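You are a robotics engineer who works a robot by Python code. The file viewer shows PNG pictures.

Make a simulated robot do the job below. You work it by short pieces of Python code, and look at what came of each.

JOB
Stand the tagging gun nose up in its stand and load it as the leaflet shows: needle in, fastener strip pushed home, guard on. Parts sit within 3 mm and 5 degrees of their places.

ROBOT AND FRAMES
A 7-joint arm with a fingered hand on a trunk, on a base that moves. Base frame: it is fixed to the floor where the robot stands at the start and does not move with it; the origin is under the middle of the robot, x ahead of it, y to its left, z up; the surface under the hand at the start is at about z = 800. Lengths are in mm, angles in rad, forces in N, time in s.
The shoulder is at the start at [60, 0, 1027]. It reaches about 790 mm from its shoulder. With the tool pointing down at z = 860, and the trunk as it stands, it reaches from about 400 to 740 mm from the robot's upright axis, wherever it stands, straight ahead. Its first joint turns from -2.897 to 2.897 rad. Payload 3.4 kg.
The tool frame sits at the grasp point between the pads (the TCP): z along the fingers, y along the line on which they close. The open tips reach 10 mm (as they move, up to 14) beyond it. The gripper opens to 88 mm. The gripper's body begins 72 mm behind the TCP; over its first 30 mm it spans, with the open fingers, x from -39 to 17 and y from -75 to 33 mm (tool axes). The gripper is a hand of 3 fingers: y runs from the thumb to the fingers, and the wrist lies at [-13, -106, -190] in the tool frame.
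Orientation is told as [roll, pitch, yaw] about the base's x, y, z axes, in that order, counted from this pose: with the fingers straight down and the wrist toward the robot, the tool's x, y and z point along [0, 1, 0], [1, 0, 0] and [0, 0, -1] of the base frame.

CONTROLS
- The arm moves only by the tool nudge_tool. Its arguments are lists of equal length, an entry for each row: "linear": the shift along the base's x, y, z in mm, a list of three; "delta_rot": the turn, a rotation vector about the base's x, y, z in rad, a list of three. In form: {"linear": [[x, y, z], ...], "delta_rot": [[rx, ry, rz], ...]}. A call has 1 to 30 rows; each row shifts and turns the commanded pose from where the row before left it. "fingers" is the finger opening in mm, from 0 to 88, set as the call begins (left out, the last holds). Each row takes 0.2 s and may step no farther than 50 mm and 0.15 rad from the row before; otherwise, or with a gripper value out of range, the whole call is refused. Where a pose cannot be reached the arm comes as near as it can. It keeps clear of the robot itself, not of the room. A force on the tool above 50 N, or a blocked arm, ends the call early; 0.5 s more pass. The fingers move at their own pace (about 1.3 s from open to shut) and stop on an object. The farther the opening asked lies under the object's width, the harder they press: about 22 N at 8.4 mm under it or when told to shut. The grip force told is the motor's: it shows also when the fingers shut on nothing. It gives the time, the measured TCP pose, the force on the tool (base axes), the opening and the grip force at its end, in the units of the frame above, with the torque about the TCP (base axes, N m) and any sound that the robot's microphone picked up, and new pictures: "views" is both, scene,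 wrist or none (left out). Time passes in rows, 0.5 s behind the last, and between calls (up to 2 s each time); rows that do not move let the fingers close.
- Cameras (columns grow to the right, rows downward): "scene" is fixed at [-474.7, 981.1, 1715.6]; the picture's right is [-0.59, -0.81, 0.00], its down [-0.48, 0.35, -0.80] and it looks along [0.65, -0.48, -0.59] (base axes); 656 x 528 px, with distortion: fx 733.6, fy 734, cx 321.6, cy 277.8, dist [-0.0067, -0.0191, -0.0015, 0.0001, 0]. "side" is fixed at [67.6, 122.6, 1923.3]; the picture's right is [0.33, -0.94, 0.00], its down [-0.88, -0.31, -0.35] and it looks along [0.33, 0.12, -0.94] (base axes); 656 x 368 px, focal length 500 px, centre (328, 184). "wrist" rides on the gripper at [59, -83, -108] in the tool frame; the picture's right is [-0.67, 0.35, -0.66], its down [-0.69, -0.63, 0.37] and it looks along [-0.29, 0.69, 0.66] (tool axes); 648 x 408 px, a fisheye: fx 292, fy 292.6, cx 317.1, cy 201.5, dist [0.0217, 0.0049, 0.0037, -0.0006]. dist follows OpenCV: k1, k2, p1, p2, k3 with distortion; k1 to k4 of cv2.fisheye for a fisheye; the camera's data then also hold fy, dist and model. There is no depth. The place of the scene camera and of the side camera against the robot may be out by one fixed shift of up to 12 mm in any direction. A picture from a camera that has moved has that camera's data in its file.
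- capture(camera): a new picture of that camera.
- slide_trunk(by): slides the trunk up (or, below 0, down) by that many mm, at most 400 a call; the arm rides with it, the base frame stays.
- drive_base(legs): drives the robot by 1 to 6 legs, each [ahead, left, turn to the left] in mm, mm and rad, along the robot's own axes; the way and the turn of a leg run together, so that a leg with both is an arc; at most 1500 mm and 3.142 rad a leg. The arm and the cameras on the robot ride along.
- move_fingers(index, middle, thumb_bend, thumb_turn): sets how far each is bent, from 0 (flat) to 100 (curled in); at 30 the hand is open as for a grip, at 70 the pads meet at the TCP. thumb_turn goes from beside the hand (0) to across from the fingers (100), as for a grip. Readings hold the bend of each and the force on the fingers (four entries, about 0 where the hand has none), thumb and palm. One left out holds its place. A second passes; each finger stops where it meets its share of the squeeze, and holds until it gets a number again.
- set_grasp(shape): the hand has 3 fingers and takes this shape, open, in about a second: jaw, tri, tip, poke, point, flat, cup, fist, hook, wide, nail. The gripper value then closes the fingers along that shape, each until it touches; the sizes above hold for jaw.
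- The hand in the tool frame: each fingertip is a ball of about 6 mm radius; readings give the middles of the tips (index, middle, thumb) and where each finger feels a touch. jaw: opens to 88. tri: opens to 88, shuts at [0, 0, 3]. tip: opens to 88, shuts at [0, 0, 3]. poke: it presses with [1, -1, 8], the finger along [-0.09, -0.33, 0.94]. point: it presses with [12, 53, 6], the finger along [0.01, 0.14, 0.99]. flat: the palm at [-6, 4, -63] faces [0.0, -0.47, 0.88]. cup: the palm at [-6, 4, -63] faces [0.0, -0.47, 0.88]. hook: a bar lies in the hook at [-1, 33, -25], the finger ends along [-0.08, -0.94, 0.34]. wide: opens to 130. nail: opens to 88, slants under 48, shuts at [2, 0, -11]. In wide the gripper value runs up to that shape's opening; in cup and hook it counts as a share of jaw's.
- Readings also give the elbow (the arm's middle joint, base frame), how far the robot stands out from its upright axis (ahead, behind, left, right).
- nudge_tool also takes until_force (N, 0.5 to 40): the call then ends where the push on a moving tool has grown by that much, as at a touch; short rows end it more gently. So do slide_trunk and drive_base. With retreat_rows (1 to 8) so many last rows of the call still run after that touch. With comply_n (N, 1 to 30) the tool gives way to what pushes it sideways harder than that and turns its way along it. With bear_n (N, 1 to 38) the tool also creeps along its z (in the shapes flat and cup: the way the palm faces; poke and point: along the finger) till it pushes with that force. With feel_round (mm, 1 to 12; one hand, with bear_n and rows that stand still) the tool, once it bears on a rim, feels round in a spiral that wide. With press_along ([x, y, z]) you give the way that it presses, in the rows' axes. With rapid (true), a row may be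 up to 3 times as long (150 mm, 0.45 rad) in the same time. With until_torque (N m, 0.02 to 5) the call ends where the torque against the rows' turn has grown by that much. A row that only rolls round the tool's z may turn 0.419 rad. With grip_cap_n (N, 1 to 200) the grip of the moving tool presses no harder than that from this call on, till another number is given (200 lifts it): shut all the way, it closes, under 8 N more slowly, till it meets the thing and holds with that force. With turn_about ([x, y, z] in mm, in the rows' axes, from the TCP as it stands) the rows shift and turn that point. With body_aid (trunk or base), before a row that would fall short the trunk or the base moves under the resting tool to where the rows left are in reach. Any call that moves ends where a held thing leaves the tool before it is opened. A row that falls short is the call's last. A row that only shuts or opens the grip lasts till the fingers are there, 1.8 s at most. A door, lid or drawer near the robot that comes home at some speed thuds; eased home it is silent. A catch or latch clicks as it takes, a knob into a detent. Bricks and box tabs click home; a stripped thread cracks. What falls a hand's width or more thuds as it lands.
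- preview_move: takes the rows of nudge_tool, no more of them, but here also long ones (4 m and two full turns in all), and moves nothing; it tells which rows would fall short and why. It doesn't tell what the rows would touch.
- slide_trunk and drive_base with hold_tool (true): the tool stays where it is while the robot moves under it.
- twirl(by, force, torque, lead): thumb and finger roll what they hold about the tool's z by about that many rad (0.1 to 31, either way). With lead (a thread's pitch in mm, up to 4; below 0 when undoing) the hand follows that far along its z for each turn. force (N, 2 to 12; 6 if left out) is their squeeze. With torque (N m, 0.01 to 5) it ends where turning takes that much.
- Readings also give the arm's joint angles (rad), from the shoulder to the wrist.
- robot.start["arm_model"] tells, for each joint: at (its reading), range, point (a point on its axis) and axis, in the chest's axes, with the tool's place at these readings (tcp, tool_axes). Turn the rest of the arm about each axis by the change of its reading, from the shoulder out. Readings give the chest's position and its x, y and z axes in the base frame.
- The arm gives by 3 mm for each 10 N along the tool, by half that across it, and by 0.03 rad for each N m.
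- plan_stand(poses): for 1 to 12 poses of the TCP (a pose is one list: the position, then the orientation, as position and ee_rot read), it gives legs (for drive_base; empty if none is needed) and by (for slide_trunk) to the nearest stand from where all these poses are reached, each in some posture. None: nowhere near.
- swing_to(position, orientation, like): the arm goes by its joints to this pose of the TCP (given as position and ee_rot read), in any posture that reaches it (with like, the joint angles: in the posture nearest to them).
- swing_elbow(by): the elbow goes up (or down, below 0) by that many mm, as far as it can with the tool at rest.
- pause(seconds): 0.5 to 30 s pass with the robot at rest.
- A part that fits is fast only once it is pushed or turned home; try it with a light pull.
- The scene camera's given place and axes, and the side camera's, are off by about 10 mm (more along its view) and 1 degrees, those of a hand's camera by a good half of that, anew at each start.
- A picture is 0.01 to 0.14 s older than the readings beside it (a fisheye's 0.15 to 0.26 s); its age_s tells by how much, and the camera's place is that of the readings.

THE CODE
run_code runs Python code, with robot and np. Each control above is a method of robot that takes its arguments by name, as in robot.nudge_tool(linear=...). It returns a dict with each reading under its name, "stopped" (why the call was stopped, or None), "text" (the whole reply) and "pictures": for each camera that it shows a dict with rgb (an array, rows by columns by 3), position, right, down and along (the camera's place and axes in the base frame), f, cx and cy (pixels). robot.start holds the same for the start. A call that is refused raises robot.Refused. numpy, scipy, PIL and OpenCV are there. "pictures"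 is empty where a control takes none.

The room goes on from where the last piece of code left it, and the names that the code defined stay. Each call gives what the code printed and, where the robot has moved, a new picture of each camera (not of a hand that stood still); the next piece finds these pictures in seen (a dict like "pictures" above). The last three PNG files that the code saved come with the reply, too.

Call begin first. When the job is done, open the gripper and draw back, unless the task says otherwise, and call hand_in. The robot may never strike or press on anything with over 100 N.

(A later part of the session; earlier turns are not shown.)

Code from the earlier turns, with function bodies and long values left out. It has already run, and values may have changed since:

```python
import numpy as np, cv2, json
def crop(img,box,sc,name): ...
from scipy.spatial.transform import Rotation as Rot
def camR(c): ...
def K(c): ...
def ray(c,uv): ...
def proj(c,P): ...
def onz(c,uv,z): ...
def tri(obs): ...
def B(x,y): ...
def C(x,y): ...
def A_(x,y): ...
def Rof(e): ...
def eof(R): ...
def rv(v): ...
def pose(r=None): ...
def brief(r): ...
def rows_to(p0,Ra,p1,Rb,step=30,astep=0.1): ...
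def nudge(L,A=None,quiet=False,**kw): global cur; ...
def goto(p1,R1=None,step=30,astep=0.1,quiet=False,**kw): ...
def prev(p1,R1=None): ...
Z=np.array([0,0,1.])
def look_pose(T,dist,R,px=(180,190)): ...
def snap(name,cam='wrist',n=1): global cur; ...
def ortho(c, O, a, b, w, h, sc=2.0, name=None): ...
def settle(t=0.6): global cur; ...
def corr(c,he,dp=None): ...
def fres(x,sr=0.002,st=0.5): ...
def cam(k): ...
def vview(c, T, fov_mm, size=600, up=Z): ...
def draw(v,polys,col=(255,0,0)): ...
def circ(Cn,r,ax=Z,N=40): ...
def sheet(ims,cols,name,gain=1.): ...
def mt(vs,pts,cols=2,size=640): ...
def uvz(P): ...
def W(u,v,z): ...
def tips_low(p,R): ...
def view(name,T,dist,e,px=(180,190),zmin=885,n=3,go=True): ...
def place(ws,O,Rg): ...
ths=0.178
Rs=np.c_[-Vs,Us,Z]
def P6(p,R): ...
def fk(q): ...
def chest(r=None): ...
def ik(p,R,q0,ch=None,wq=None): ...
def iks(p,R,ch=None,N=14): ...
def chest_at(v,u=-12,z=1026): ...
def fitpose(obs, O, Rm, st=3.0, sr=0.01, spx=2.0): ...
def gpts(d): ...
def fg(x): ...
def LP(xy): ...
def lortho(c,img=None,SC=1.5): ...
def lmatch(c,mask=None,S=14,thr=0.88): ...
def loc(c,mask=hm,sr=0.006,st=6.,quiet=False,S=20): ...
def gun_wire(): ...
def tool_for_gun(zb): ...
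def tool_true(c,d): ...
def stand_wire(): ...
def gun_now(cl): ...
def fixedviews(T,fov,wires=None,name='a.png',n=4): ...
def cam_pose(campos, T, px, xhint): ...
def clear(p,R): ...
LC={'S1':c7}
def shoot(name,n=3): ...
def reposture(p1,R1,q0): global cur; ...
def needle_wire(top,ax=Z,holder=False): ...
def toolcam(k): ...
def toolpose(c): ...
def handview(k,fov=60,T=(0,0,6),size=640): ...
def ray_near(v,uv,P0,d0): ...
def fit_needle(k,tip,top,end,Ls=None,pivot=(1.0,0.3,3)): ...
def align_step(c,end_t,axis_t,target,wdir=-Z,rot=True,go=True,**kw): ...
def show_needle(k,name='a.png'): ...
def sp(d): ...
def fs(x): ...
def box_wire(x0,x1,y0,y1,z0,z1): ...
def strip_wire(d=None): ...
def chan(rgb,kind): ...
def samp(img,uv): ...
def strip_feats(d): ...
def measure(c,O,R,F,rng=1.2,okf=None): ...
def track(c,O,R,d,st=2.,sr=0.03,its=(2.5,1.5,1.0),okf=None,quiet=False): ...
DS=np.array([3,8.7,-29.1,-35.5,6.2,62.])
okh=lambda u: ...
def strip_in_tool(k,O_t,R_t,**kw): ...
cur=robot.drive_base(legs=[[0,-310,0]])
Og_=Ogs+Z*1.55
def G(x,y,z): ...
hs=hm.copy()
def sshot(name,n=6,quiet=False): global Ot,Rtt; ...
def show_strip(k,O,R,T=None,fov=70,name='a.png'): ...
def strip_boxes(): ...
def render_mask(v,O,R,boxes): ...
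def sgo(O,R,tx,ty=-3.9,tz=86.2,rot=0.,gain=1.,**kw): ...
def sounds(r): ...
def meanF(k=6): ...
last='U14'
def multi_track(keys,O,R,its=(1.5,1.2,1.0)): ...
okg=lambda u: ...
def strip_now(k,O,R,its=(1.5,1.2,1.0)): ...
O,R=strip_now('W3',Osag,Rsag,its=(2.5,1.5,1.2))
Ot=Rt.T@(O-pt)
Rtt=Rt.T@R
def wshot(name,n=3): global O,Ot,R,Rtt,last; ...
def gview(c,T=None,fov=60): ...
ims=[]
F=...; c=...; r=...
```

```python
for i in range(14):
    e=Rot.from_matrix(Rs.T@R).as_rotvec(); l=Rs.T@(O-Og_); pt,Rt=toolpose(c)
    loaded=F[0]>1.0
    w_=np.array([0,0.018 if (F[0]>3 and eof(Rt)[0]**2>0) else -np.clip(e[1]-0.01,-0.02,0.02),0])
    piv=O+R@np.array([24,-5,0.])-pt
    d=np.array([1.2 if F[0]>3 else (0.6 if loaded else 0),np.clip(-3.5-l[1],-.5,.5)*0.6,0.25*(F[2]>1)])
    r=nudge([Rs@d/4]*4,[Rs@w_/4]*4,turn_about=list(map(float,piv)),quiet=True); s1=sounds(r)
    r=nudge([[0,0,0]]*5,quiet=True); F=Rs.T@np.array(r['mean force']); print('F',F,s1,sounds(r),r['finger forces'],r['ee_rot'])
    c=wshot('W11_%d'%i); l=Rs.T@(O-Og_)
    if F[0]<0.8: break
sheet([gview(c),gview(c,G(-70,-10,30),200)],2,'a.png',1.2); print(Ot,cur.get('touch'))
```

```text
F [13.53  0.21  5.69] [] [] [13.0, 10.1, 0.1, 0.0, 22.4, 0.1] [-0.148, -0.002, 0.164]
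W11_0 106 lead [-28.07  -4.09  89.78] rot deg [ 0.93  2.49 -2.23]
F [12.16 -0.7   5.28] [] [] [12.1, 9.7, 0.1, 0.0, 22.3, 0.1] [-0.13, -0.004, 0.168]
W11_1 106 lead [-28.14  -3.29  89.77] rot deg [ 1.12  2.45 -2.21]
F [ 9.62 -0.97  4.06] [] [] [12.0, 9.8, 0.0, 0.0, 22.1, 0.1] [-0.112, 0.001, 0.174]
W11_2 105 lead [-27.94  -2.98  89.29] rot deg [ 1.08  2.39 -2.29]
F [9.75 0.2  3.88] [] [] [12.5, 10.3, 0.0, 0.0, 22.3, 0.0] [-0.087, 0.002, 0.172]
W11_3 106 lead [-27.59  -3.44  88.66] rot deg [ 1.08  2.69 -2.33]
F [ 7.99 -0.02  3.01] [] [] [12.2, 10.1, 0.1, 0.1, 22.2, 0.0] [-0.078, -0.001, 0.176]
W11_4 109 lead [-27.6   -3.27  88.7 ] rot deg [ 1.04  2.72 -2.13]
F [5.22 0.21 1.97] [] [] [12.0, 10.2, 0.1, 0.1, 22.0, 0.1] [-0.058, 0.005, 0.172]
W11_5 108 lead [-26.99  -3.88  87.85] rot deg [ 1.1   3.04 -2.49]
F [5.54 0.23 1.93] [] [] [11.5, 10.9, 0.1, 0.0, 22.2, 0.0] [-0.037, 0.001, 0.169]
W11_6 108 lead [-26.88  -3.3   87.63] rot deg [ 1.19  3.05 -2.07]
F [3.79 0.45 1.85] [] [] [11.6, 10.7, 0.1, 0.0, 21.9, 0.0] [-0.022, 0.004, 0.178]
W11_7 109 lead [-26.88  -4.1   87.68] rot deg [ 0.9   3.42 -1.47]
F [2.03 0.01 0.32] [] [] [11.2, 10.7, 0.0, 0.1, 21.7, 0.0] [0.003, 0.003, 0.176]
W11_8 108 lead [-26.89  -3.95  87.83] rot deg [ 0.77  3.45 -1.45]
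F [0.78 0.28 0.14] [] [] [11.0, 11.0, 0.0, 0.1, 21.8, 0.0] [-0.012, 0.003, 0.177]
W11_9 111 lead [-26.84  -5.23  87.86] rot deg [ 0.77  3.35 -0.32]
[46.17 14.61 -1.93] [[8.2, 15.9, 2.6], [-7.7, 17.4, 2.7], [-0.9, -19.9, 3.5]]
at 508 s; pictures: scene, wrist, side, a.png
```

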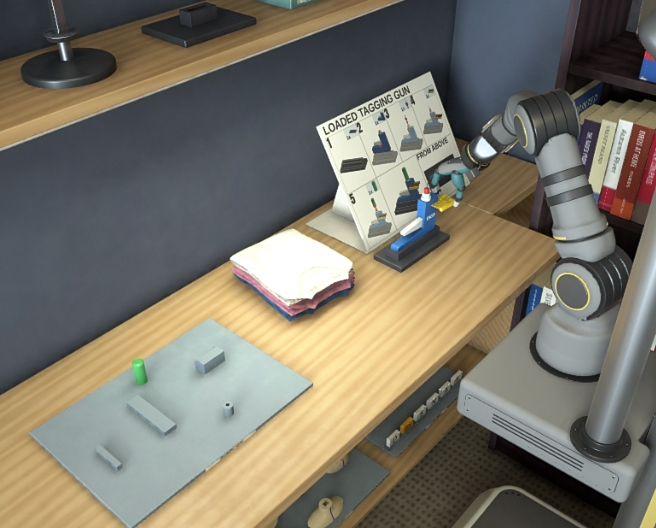

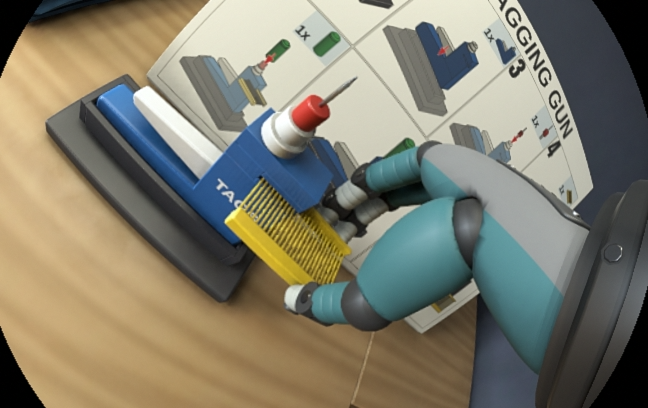

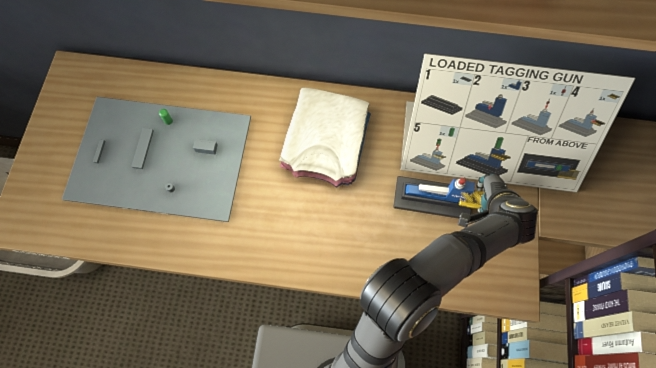

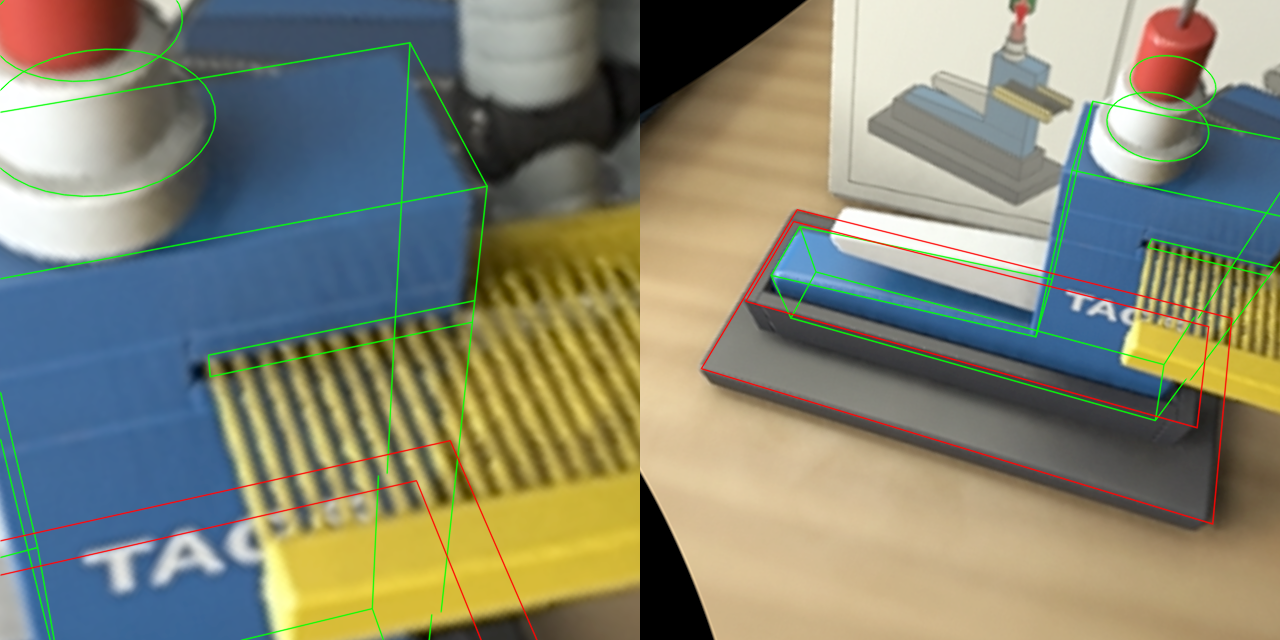

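```python
r=nudge([[0,0,0]]*5,fingers=15,grip_cap_n=6,quiet=True); c=wshot('X0')
for i in range(8):
    e=Rot.from_matrix(Rs.T@R).as_rotvec(); l=Rs.T@(O-Og_); pt,Rt=toolpose(c); mouth=Rs.T@(O+R@np.array([25,0,0.])-Og_)
    w_=np.array([-np.clip(e[0]-0.005,-.01,.01),-np.clip(e[1]-0.012,-0.02,0.02),0])
    piv=O+R@np.array([24,-5,0.])-pt
    d=np.array([0.3*(F[0]>0.9)-0.3*(l[0]>-26.0),np.clip(-4.3-mouth[1],-.8,.8)*0.7,-0.25*(F[2]<0.1)+0.25*(F[2]>0.6)])
    if abs(w_[1])<0.008 and abs(mouth[1]+4.3)<0.5 and F[0]<0.9 and l[0]<-25.9: break
    r=nudge([Rs@d/2]*2,[Rs@w_/2]*2,turn_about=list(map(float,piv)),quiet=True)
    r=nudge([[0,0,0]]*8,quiet=True); F=Rs.T@np.array(r['mean force']); print('F',F,'mouth',mouth)
    c=wshot('X1_%d'%i)
print(cur['bend'],cur['finger forces'],Rs.T@(O+R@np.array([25,0,0.])-Og_))
sheet([gview(c),gview(c,G(-70,-10,30),200)],2,'a.png',1.2)
```

```text
X0 108 lead [-26.85  -4.31  87.77] rot deg [ 0.02  3.5  -1.17]
F [ 0.69 -0.02 -0.07] mouth [-1.9  -4.85 86.23]
X1_0 113 lead [-26.85  -4.37  87.62] rot deg [ 0.82  2.57 -0.98]
F [0.02 0.2  0.13] mouth [-1.87 -4.81 86.49]
X1_1 114 lead [-26.44  -4.33  86.74] rot deg [ 0.85  1.19 -1.25]
F [ 0.07 -0.27  0.12] mouth [-1.44 -4.9  86.21]
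X1_2 115 lead [-26.18  -3.31  86.5 ] rot deg [ 0.62  1.15 -1.09]
F [-0.01 -0.12  0.44] mouth [-1.18 -3.8  85.99]
X1_3 112 lead [-26.65  -3.71  86.43] rot deg [ 0.1   0.55 -1.21]
[56.0, 56.0, 55.0, 100.0] [3.8, 3.2, 0.0, 0.0, 7.0, 0.0] [-1.65 -4.26 86.18]
at 522 s; pictures: scene, wrist, side, a.png
```

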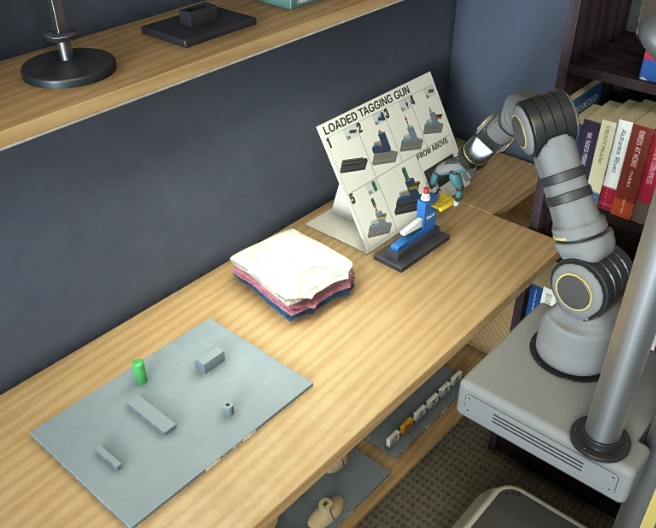

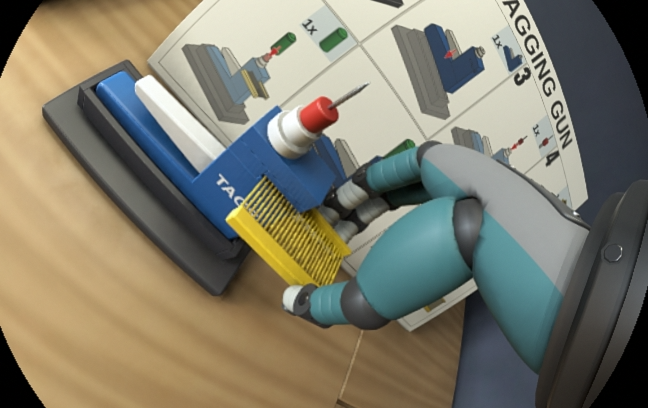

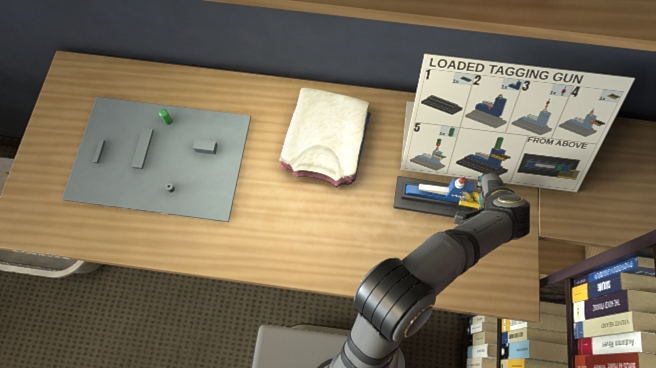

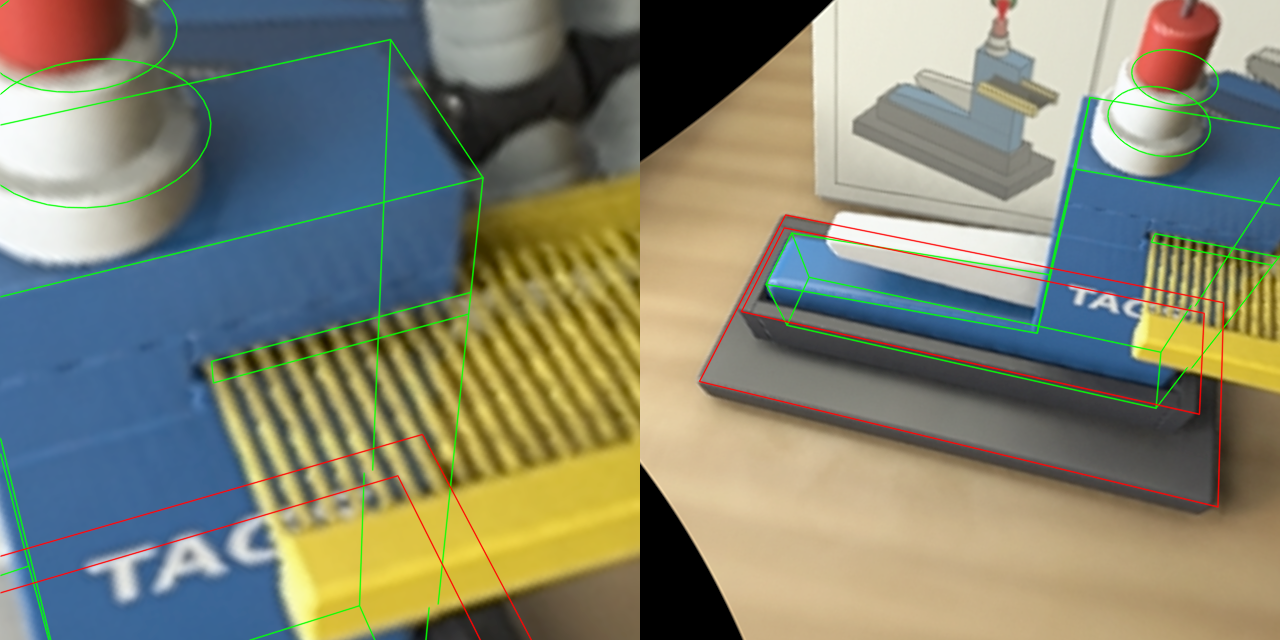

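```python
def free_fit(name,n=4):
    global O,R,last
    settle(); snap(name,n=n); c,d=loc(cam(name),mask=hs,quiet=True); LC[name]=c; last=name
    best=None
    F_=[f for f in strip_feats(DS) if not (f[0][1]>-2 and f[0][0]<33) and not (f[4]=='ridge' and f[0][1]>-10 and f[0][0]<27)]
    for a in [0,2.5,5,7.5]:
        R_=rv(Rs@np.radians([a,0.5,-0.5]))@Rs; O_=G(-26.6,-3.6,86.4+0.08*a)
        j,uv,nn=measure(c,O_,R_,F_,1.0,okg)
        if best is None or len(j)>best[0]: best=(len(j),O_,R_)
    O,R=strip_now(name,best[1],best[2],its=(2,1.5,1.2)); return c
cur=robot.move_fingers(thumb_bend=51); print(cur['finger forces'],cur['fingertips'],cur['bend']); c=free_fit('X2'); ims=[draw(vview(c,G(0,-15,88),90,640),place(strip_wire(),O,R))]
cur=robot.move_fingers(index=52,middle=52); print(cur['finger forces'],cur['fingertips'],cur['bend']); c=free_fit('X3'); ims.append(draw(vview(c,G(0,-15,88),90,640),place(strip_wire(),O,R)))
robot.pause(seconds=10); c=free_fit('X4'); ims.append(draw(vview(c,G(0,-15,88),90,640),place(strip_wire(),O,R)))
sheet(ims,2,'a.png',1.2)
```

```text
[0.0, 0.1, 0.0, 0.0, 0.1, 0.0] [[6.9, 21.5, 2.9], [-6.6, 21.2, 3.0], [-1.3, -29.7, 3.9]] [56.0, 56.0, 49.0, 100.0]
X2 111 lead [-26.65  -4.38  87.05] rot deg [ 0.8   1.32 -3.03]
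[0.0, 0.0, 0.0, 0.0, 0.1, 0.0] [[4.9, 25.3, 2.8], [-7.8, 26.1, 2.8], [0.4, -27.4, 2.4]] [52.0, 52.0, 51.0, 100.0]
X3 116 lead [-26.72  -4.29  87.52] rot deg [ 8.3   0.58 -0.36]
X4 116 lead [-26.66  -4.24  87.48] rot deg [ 8.44  0.59 -0.39]
at 536 s; pictures: scene, wrist, side, a.png
```

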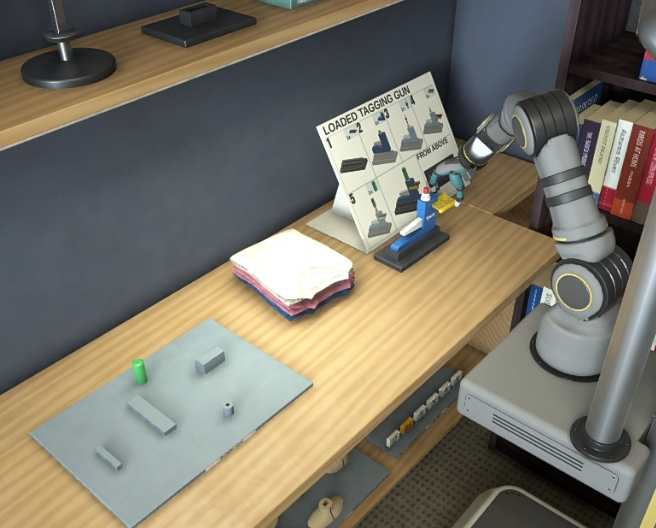

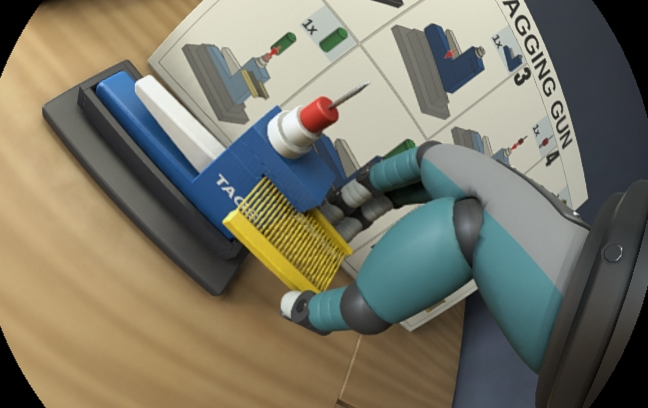

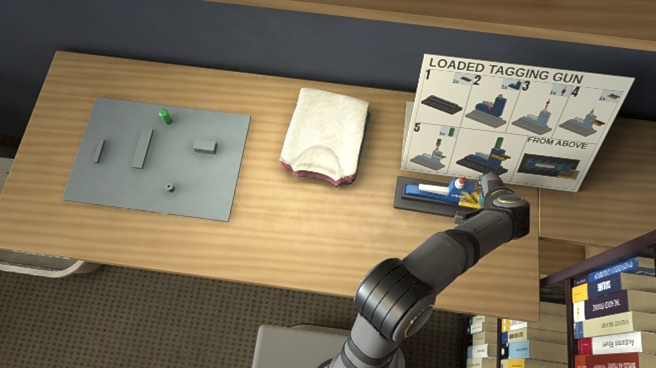

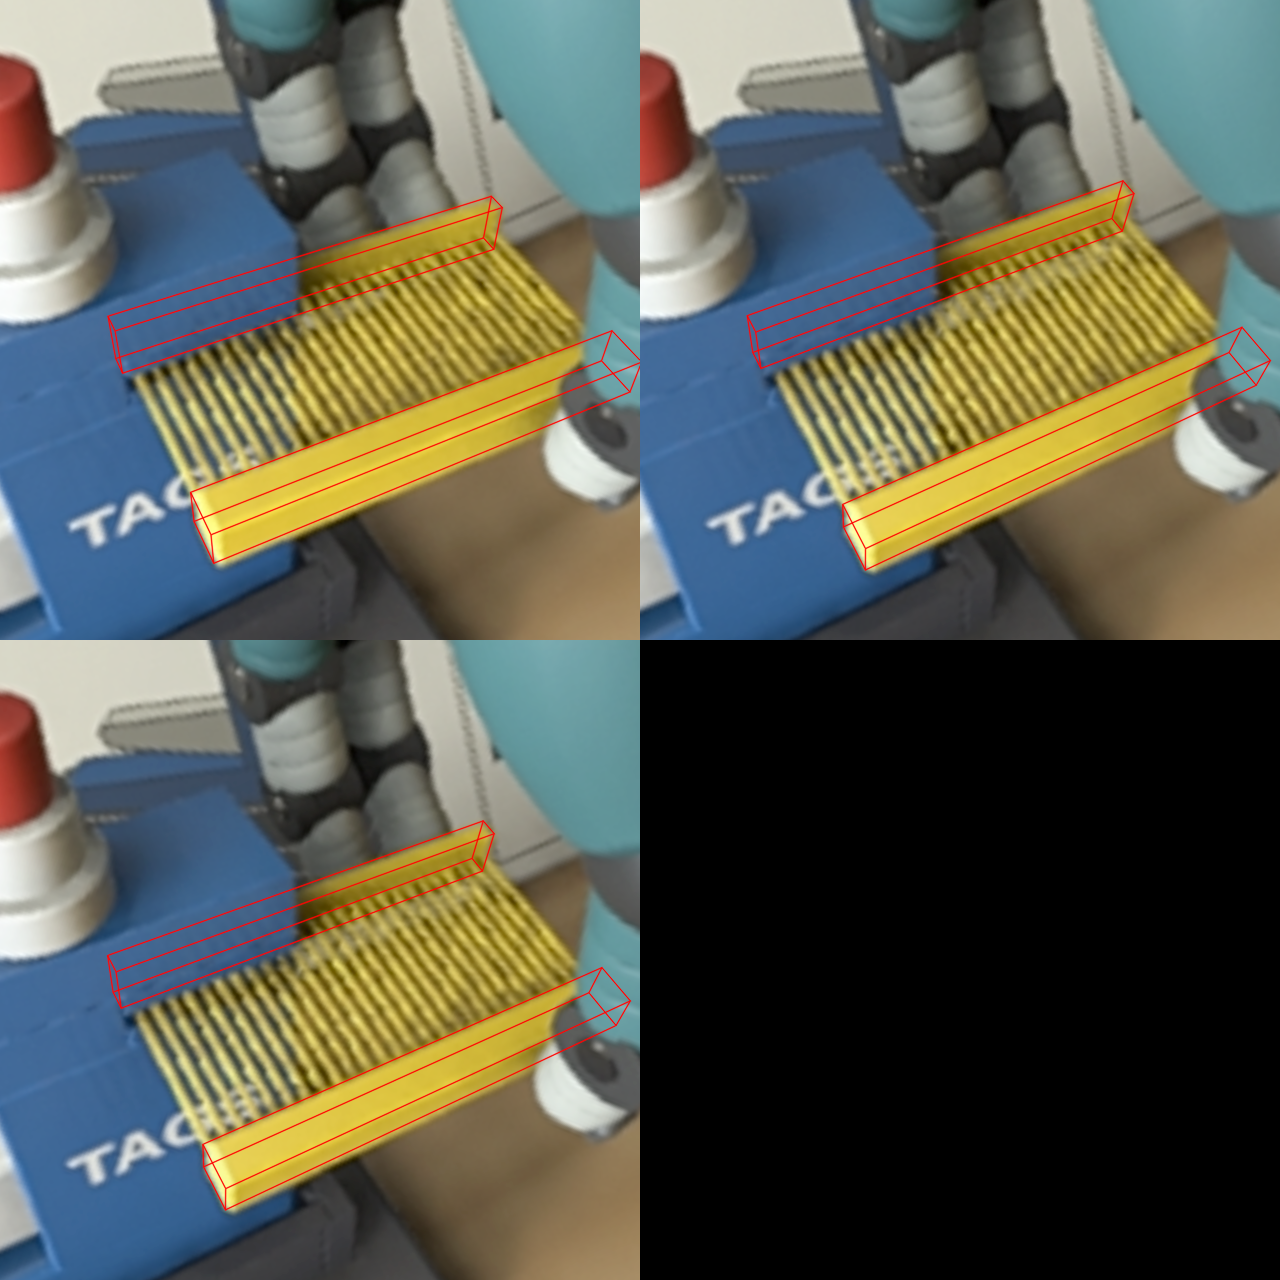

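```python
from scipy.optimize import linprog
import itertools
CON=dict(A1=((0,-7.2,-.6),(0,0,1)),A2=((-25,-7.2,-.6),(0,0,1)),B1=((0,-1.5,4.4),(0,1,0)),B2=((-25.5,-1.5,4.4),(0,1,0)),C1=((0,1.5,-4.4),(0,-1,0)),C2=((-25.5,1.5,-4.4),(0,-1,0)),D=((-25.5,1.5,4.4),(0,0,-1)),E=((-25.5,0,-4.4),(1,0,0)),Fl=((0,0,-4.4),(0,0,1)),U2=((-25,-2.2,.6),(0,0,-1)))
def feas(cs,mu,com):
    cols=[]
    for k in cs:
        p_,n_=map(lambda a:np.array(a,float),CON[k]); a=np.cross(n_,[1,1,1.]); a/=np.linalg.norm(a); b=np.cross(n_,a)
        for t in np.linspace(0,2*np.pi,24,endpoint=False):
            f=n_+mu*(np.cos(t)*a+np.sin(t)*b); cols.append(np.r_[f,np.cross(p_,f)])
    g=np.array([0,0,-1.]); return linprog(np.ones(len(cols)),A_eq=np.array(cols).T,b_eq=-np.r_[g,np.cross(com,g)],bounds=(0,None)).status==0
def minmu(cs,com):
    lo,hi=0,3
    if not feas(cs,hi,com): return np.inf
    for _ in range(10):
        m_=(lo+hi)/2
        if feas(cs,m_,com): hi=m_
        else: lo=m_
    return hi
for cs in [('A1','A2','B1','B2'),('A1','B1','B2','D'),('A1','B1','B2','D','E'),('A1','B1','C2','D'),('A1','B2','C1','D'),('A1','B2','C1','D','E'),('A1','B1','C2','D','E'),('A1','C1','C2','D'),('A1','B1','B2','U2','E')]:
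    print(cs,[round(minmu(cs,np.array([5.5,y,0.])),2) for y in(-19,-16)])
```

```text
('A1', 'A2', 'B1', 'B2') [0.79, 0.79]
('A1', 'B1', 'B2', 'D') [0.59, 0.5]
('A1', 'B1', 'B2', 'D', 'E') [0.57, 0.49]
('A1', 'B1', 'C2', 'D') [0.53, 0.45]
('A1', 'B2', 'C1', 'D') [0.56, 0.48]
('A1', 'B2', 'C1', 'D', 'E') [0.56, 0.48]
('A1', 'B1', 'C2', 'D', 'E') [0.52, 0.44]
('A1', 'C1', 'C2', 'D') [0.55, 0.47]
('A1', 'B1', 'B2', 'U2', 'E') [0.58, 0.5]
at 536 s; pictures: none, as the robot has not moved
```

```python
def regrip(tag):
    global c,Ot,Rtt,cur,F
    nudge([[0,0,0]]*3,fingers=50,quiet=True)
    for i in range(4):
        settle(); snap(tag,n=1); c,_=loc(cam(tag),mask=hs,quiet=True); pt,Rt=toolpose(c)
        Rw=R@np.diag([-1,1,-1.]); pw=O+R@np.array([47.3,-16.2,2.2]); w_=Rot.from_matrix(Rw@Rt.T).as_rotvec(); d=pw-pt
        print('err',Rs.T@d,np.degrees(Rs.T@w_))
        if np.linalg.norm(d)<0.9 and np.linalg.norm(w_)<0.015: break
        N=int(max(1,np.ceil(np.linalg.norm(w_)/0.02))); nudge([d/N]*N,[w_/N]*N,quiet=True)
    nudge([[0,0,0]]*3,fingers=43,quiet=True)
    r=nudge([[0,0,0]]*8,fingers=15,grip_cap_n=6,quiet=True); print(r['finger forces'],r.get('touch')); F=Rs.T@np.array(r['mean force'])
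    Ot=Rt.T@(O-pt); Rtt=Rt.T@R; c=wshot(tag); c=wshot(tag)
def servo(tag,roll,pitch,yaw,ym,N=12,fz=(0.05,0.5)):
    global c,F
    for i in range(N):
        e=Rot.from_matrix(Rs.T@R).as_rotvec()-np.radians([roll,pitch,yaw]); l=Rs.T@(O-Og_); pt,Rt=toolpose(c); mouth=Rs.T@(O+R@np.array([25,0,0.])-Og_)
        ok_=np.abs(e).max()<0.009 and abs(mouth[1]-ym)<0.5 and F[0]<0.8 and l[0]<-26.1 and fz[0]<=F[2]<=fz[1]+.1
        if ok_: print('ok'); break
        w_=-np.clip(e,[-.04,-.02,-.01],[.04,.02,.01])*0.9; piv=O+R@np.array([24,-5,0.])-pt
        d=np.array([0.3*(F[0]>0.8)-0.3*(l[0]>-26.2),np.clip(ym-mouth[1],-.8,.8)*0.7,-0.25*(F[2]<fz[0])+0.25*(F[2]>fz[1])])
        nudge([Rs@d/3]*3,[Rs@w_/3]*3,turn_about=list(map(float,piv)),quiet=True)
        r=nudge([[0,0,0]]*8,quiet=True); F=Rs.T@np.array(r['mean force']); c=wshot(tag); print('    F',F,'mouth',Rs.T@(O+R@np.array([25,0,0.])-Og_))
regrip('Y0'); servo('Y1',0.3,3.4,-1.0,-4.3)
sheet([gview(c),gview(c,G(-70,-10,30),200)],2,'a.png',1.2)
```

```text
err [ 1.36 -1.66 -0.93] [ 9.9   4.94 -0.08]
err [-1.14 -1.21 -0.48] [-0.09  0.12 -0.14]
err [ 0.8   0.82 -0.15] [-0.09  0.11 -0.12]
err [-0.57 -0.25  0.  ] [ 0.25 -0.25 -0.12]
[3.1, 3.3, 0.0, 0.1, 6.3, 0.0] [[6.9, 18.3, 4.4], [-7.7, 17.9, 4.0], [-0.3, -19.4, 3.3]]
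Y0 119 lead [-26.44  -4.69  87.3 ] rot deg [ 7.53  0.88 -0.49]
Y0 120 lead [-26.47  -4.72  87.44] rot deg [ 7.63  0.96 -0.45]
Y1 116 lead [-26.3   -4.28  87.82] rot deg [ 6.22  1.72 -1.15]
    F [ 0.09 -0.16  0.04] mouth [-1.32 -4.74 87.04]
Y1 118 lead [-25.36  -3.73  87.48] rot deg [ 4.48  2.39 -0.66]
    F [-0.21 -0.46  1.02] mouth [-0.38 -3.97 86.43]
Y1 115 lead [-26.34  -3.89  87.56] rot deg [ 1.86  3.11 -1.29]
    F [ 0.52 -0.09  1.17] mouth [-1.38 -4.43 86.2 ]
Y1 112 lead [-26.35  -4.3   87.8 ] rot deg [ 0.86  3.54 -1.41]
    F [0.11 0.07 0.49] mouth [-1.4  -4.9  86.26]
Y1 113 lead [-26.42  -4.13  87.9 ] rot deg [ 0.34  3.74 -0.83]
    F [-0.43  0.23  0.84] mouth [-1.47 -4.48 86.27]
Y1 113 lead [-26.4   -4.1   87.84] rot deg [ 0.33  3.04 -1.09]
    F [0.13 0.04 0.07] mouth [-1.44 -4.57 86.51]
ok
at 567 s; pictures: scene, wrist, side, a.png
```

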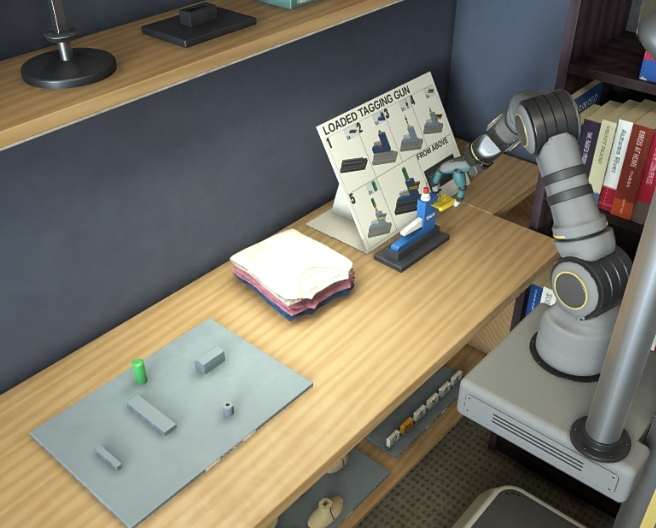

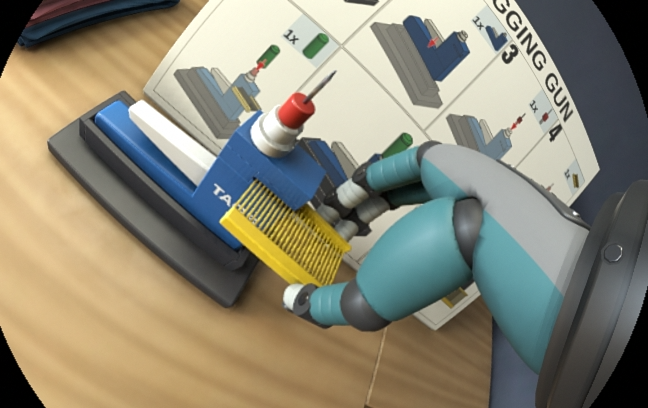

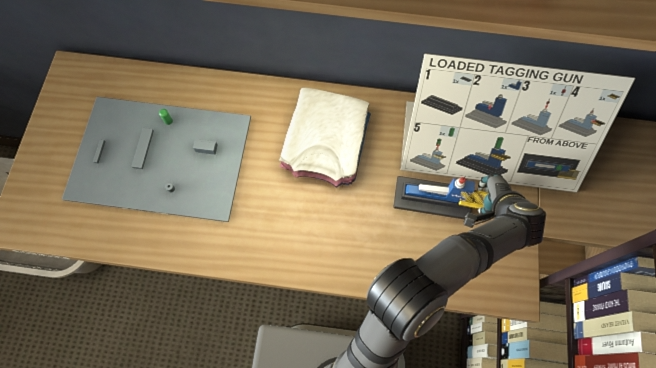

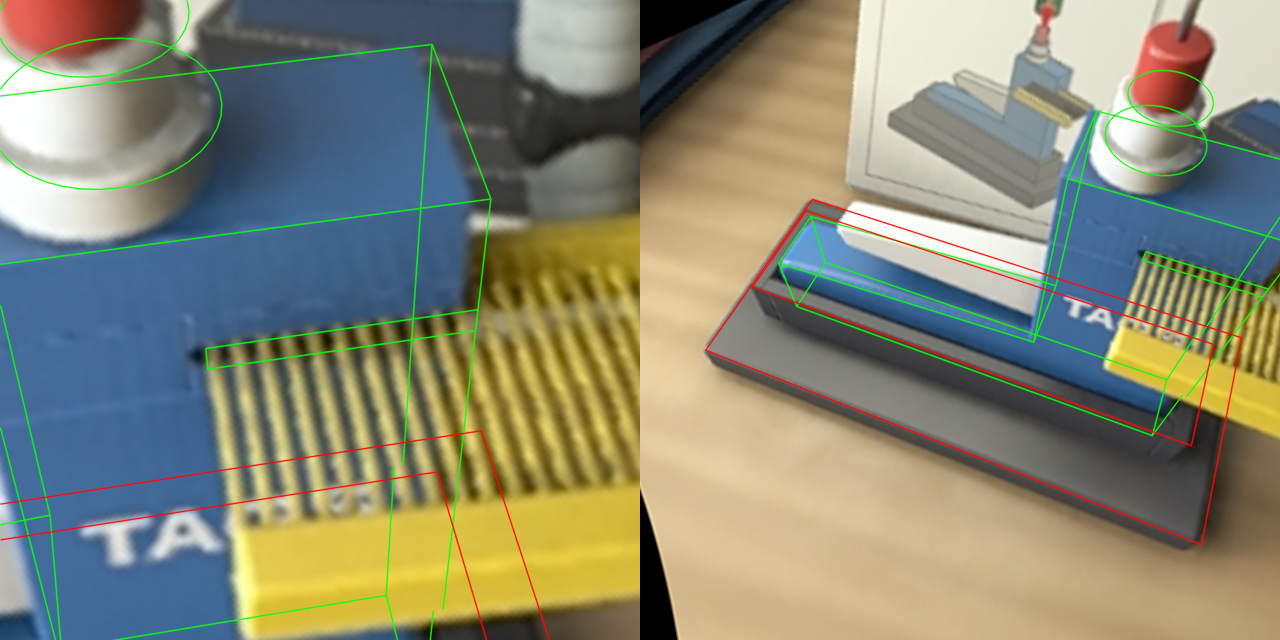

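```python
servo('Y2',0.2,3.5,-1.0,-4.4,N=6,fz=(0.3,0.8))
nudge([[0,0,0]]*4,fingers=15,grip_cap_n=2.5,quiet=True); c=wshot('Y3'); print(cur['finger forces'],cur['bend'])
def free_fit(name,n=4):
    global O,R,last
    settle(); snap(name,n=n); c,d=loc(cam(name),mask=hs,quiet=True); LC[name]=c; last=name; best=None
    F_=[f for f in strip_feats(DS) if not (f[0][1]>-2 and f[0][0]<33) and not (f[4]=='ridge' and f[0][1]>-10 and f[0][0]<27)]
    for a,b,y in [(0.5,3.3,-1),(0.5,3.3,-2.5),(2.5,2.6,-2),(5,1.7,-1.2),(8,0.6,-.4),(1,1.3,-3)]:
        R_=rv(Rs@np.radians([a,b,y]))@Rs; O_=G(-26.5,-4.2,87.6)
        j,uv,nn=measure(c,O_,R_,F_,1.0,okg)
        if best is None or len(j)>best[0]: best=(len(j),O_,R_)
    O,R=strip_now(name,best[1],best[2],its=(2,1.5,1.2)); print('   total deg %.1f'%np.degrees(Rot.from_matrix(Rs.T@R).magnitude())); return c
def sview(c): return draw(vview(c,G(0,-15,88),90,640),place(strip_wire(),O,R))
cur=robot.move_fingers(thumb_bend=51); print(cur['finger forces'],cur['fingertips'],cur['bend']); c=free_fit('Y4'); ims=[sview(c)]
sheet(ims,1,'a.png',1.2)
```

```text
Y2 115 lead [-26.48  -3.46  87.91] rot deg [ 0.72  2.99 -2.08]
    F [-0.06 -0.08  0.08] mouth [-1.54 -4.35 86.6 ]
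Y2 113 lead [-26.79  -4.04  87.56] rot deg [-0.56  3.16 -0.29]
    F [ 0.32  0.01 -0.01] mouth [-1.84 -4.17 86.19]
Y2 112 lead [-26.73  -4.6   87.77] rot deg [ 1.22  3.52 -0.62]
    F [-0.03 -0.15  1.14] mouth [-1.78 -4.84 86.23]
Y2 113 lead [-26.79  -3.74  87.71] rot deg [-0.22  3.42 -1.92]
    F [0.25 0.05 0.63] mouth [-1.86 -4.57 86.22]
Y2 112 lead [-26.71  -3.72  87.74] rot deg [-0.29  3.44 -0.42]
    F [ 0.12 -0.18  0.38] mouth [-1.76 -3.9  86.25]
Y2 113 lead [-26.76  -3.38  87.96] rot deg [ 0.4   3.56 -1.73]
    F [ 0.25 -0.17  0.2 ] mouth [-1.82 -4.12 86.41]
Y3 113 lead [-26.68  -3.46  87.86] rot deg [ 0.05  3.61 -1.48]
[1.6, 1.7, 0.0, 0.1, 3.3, 0.1] [55.0, 55.0, 54.0, 100.0]
[0.0, 0.1, 0.1, 0.0, 0.0, 0.0] [[7.3, 22.8, 3.7], [-6.8, 22.0, 4.3], [-0.2, -28.2, 2.1]] [54.0, 55.0, 52.0, 100.0]
Y4 110 lead [-26.6   -4.    87.91] rot deg [ 0.86  3.49 -2.47]
   total deg 4.4
at 590 s; pictures: scene, wrist, side, a.png
```

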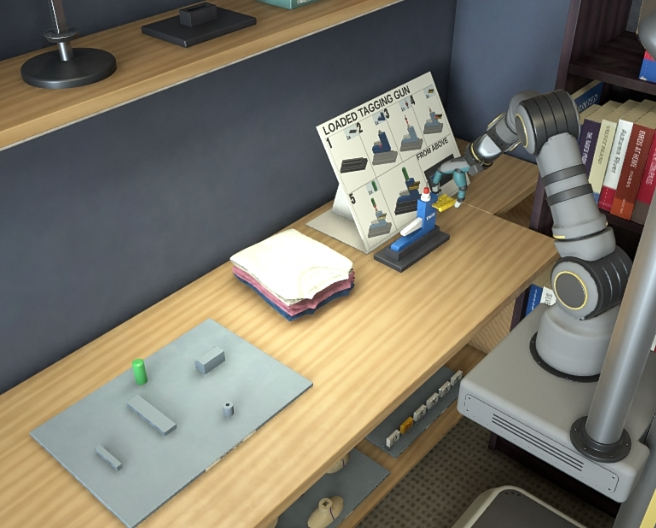

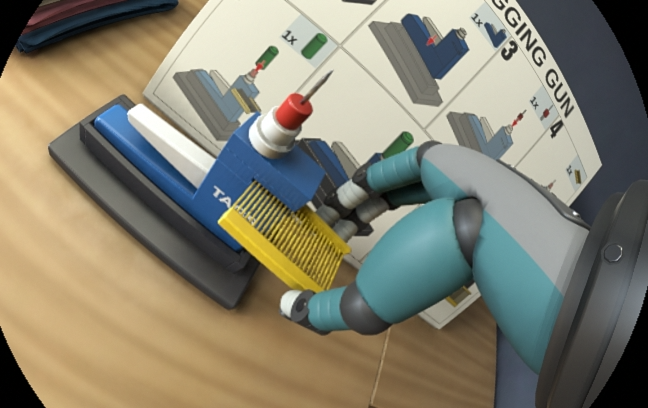

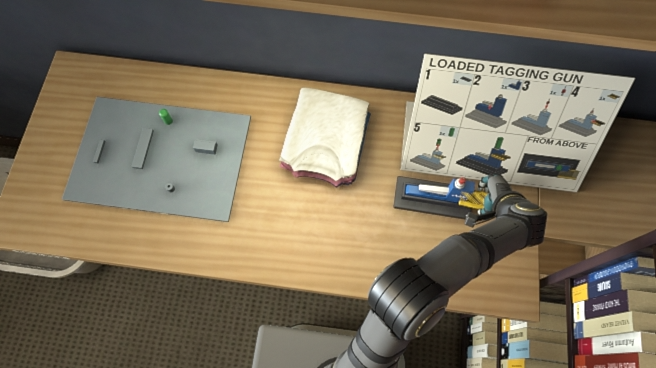

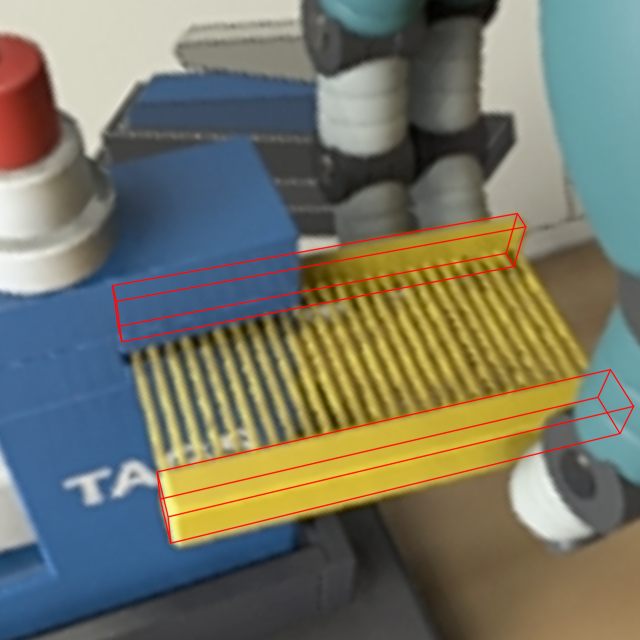

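```python
ims=[]
for b in [54.2,53.4,52.4,50]:
    cur=robot.move_fingers(index=b,middle=b); print(b,cur['finger forces'],cur['fingertips'],cur['bend']); c=free_fit('Y5'); ims.append(sview(c))
sheet(ims,2,'a.png',1.2)
```

```text
54.2 [0.0, 0.1, 0.0, 0.0, 0.0, 0.0] [[5.4, 24.4, 3.3], [-8.2, 24.1, 3.7], [-0.2, -28.2, 2.1]] [54.0, 54.0, 52.0, 100.0]
Y5 118 lead [-26.54  -3.71  87.54] rot deg [ 4.09  2.15 -1.39]
   total deg 4.8
53.4 [0.0, 0.0, 0.1, 0.1, 0.0, 0.1] [[5.4, 24.4, 3.3], [-8.9, 25.6, 3.7], [-0.2, -28.2, 2.1]] [53.0, 53.0, 52.0, 100.0]
Y5 118 lead [-26.77  -4.12  87.49] rot deg [7.39 0.98 0.02]
   total deg 7.4
52.4 [0.0, 0.0, 0.0, 0.0, 0.0, 0.0] [[6.0, 25.2, 2.3], [-9.1, 25.9, 4.5], [-0.1, -26.6, 2.2]] [52.0, 52.0, 51.0, 100.0]
Y5 118 lead [-26.79  -4.17  87.57] rot deg [8.31 0.83 0.25]
   total deg 8.4
50 [0.0, 0.0, 0.1, 0.1, 0.0, 0.0] [[4.7, 26.9, 3.3], [-9.3, 26.8, 3.5], [-0.1, -26.6, 2.2]] [50.0, 50.0, 50.0, 100.0]
Y5 118 lead [-26.79  -4.17  87.52] rot deg [8.25 0.8  0.24]
   total deg 8.3
at 596 s; pictures: scene, wrist, side, a.png
```

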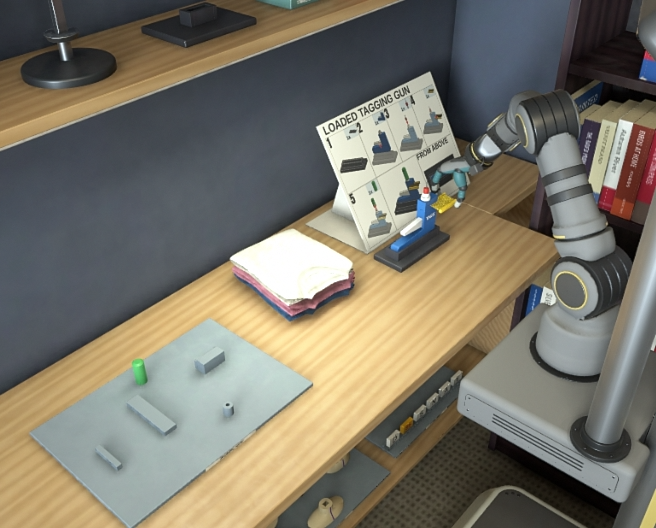

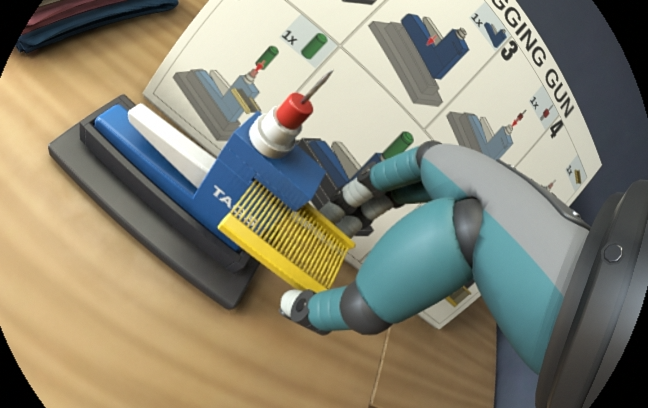

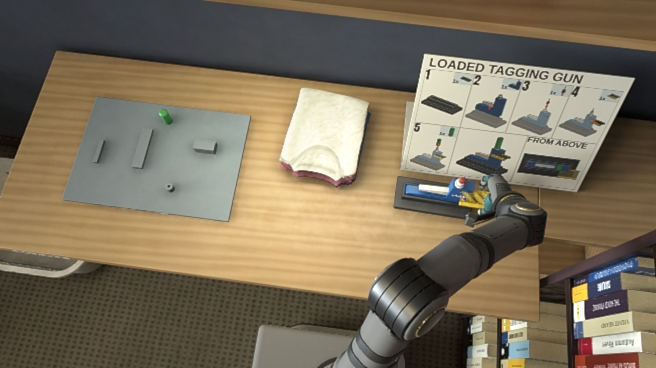

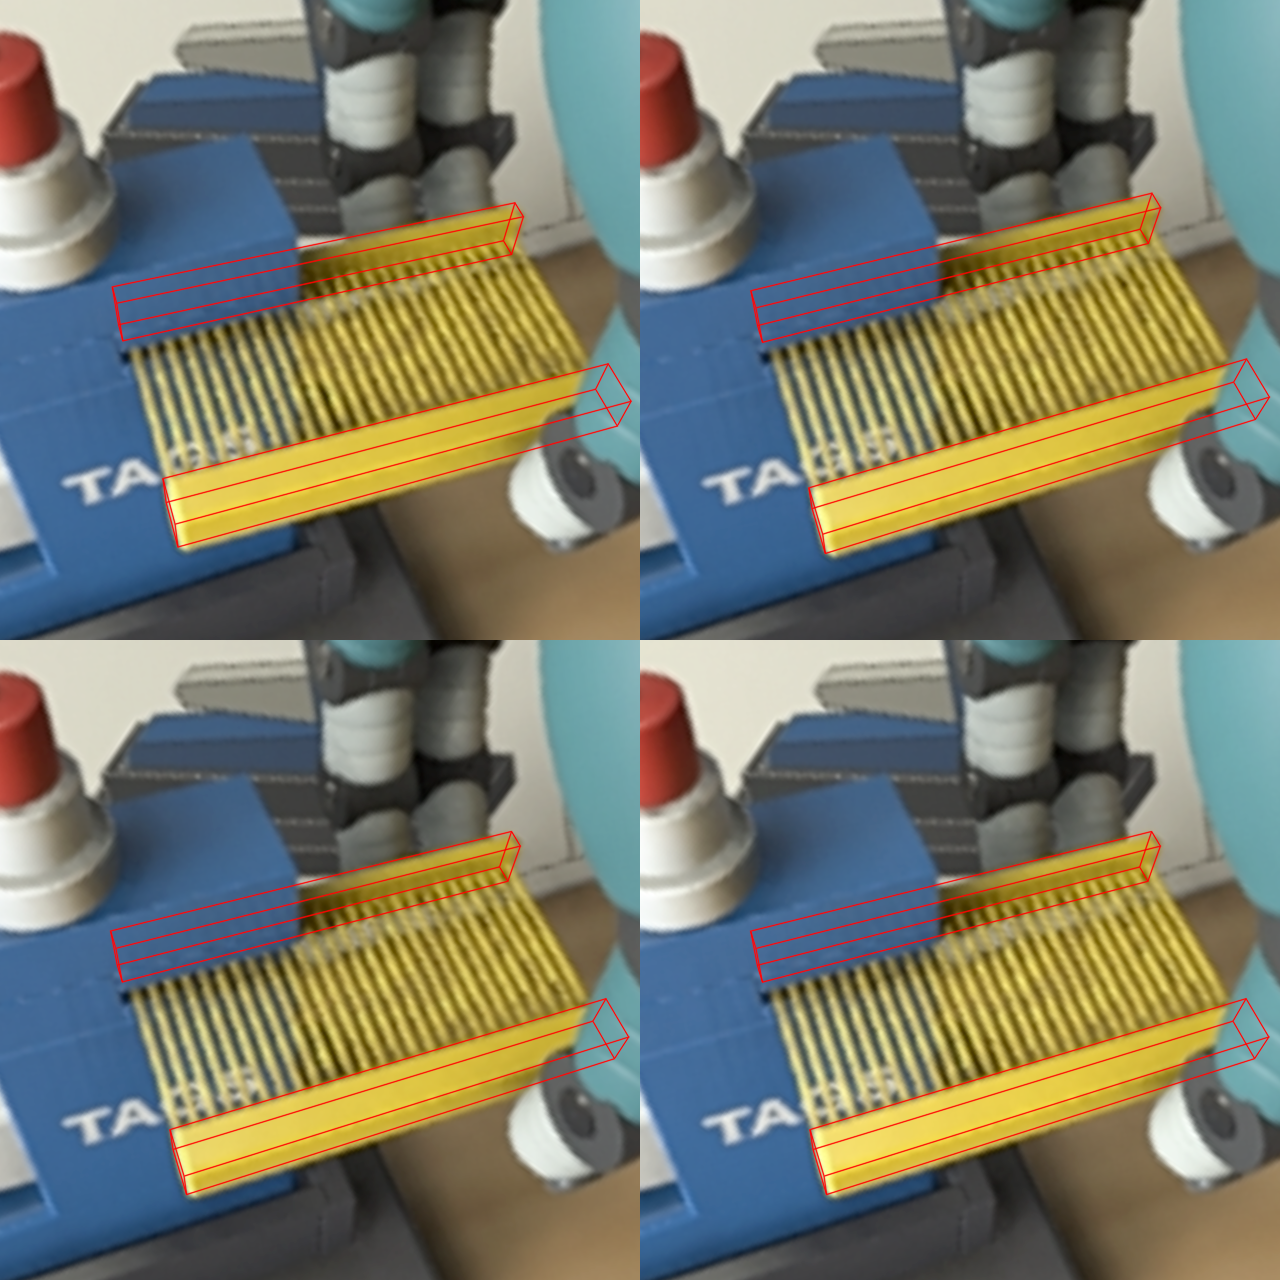

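```python
cur=robot.nudge_tool(linear=[[0,0,0]]*4,delta_rot=[[0,0,0]]*4,fingers=58,grip_cap_n=200)
nudge([Rs@np.array([0.7,0,4])]*6,until_force=3,quiet=True); nudge([Rs@np.array([1.5,0,8])]*9,until_force=3)
cur=robot.set_grasp(shape='poke'); print(cur['fingertips'],cur['bend'])
Rpk=rv(Rs[:,1]*0.3)@Rof([0,0,ths]); tipk=np.array(cur['fingertips'][0])
Gtop=G(-1.5-9,0,102)
ppk=Gtop+Z*6-Rpk@tipk; print(uvz(ppk),uvz(ppk+Rpk@np.array([-13,-106,-190])),'needle tip in tool',Rpk.T@(G(-33.5,0,149.5)-ppk),'hub',Rpk.T@(G(-33.5+6,0,129)-ppk), 'strip',Rpk.T@(G(20,-35,88)-ppk))
prev(ppk+Z*60,Rpk); settle(); snap('Z0')
```

```text
t 602.7 p [514.8, -95.8, 992.7] e [0.082, 0.001, 0.152] F [-0.9, -0.7, -0.3] M [0.03, -0.04, 0.04] w 57.1 g 0.0 stop None
[[0.6, 6.8, 3.6], [-7.3, -2.9, -34.6], [9.8, 2.0, -33.9]] [65.0, 90.0, 100.0, 93.0]
[ 496.88 -152.61  923.81] [ 388.94 -218.08 1101.48] needle tip in tool [ 34.84   6.8  -29.25] hub [ 23.05   6.8  -11.44] strip [-34.45 -28.2   13.69]
every row is in reach
fingertips at the last pose, as now bent (base frame): [[523.0, -44.0, 983.0], [516.0, -66.0, 1017.0], [518.0, -48.0, 1020.0]]
at 605 s; pictures: scene, wrist, side
```

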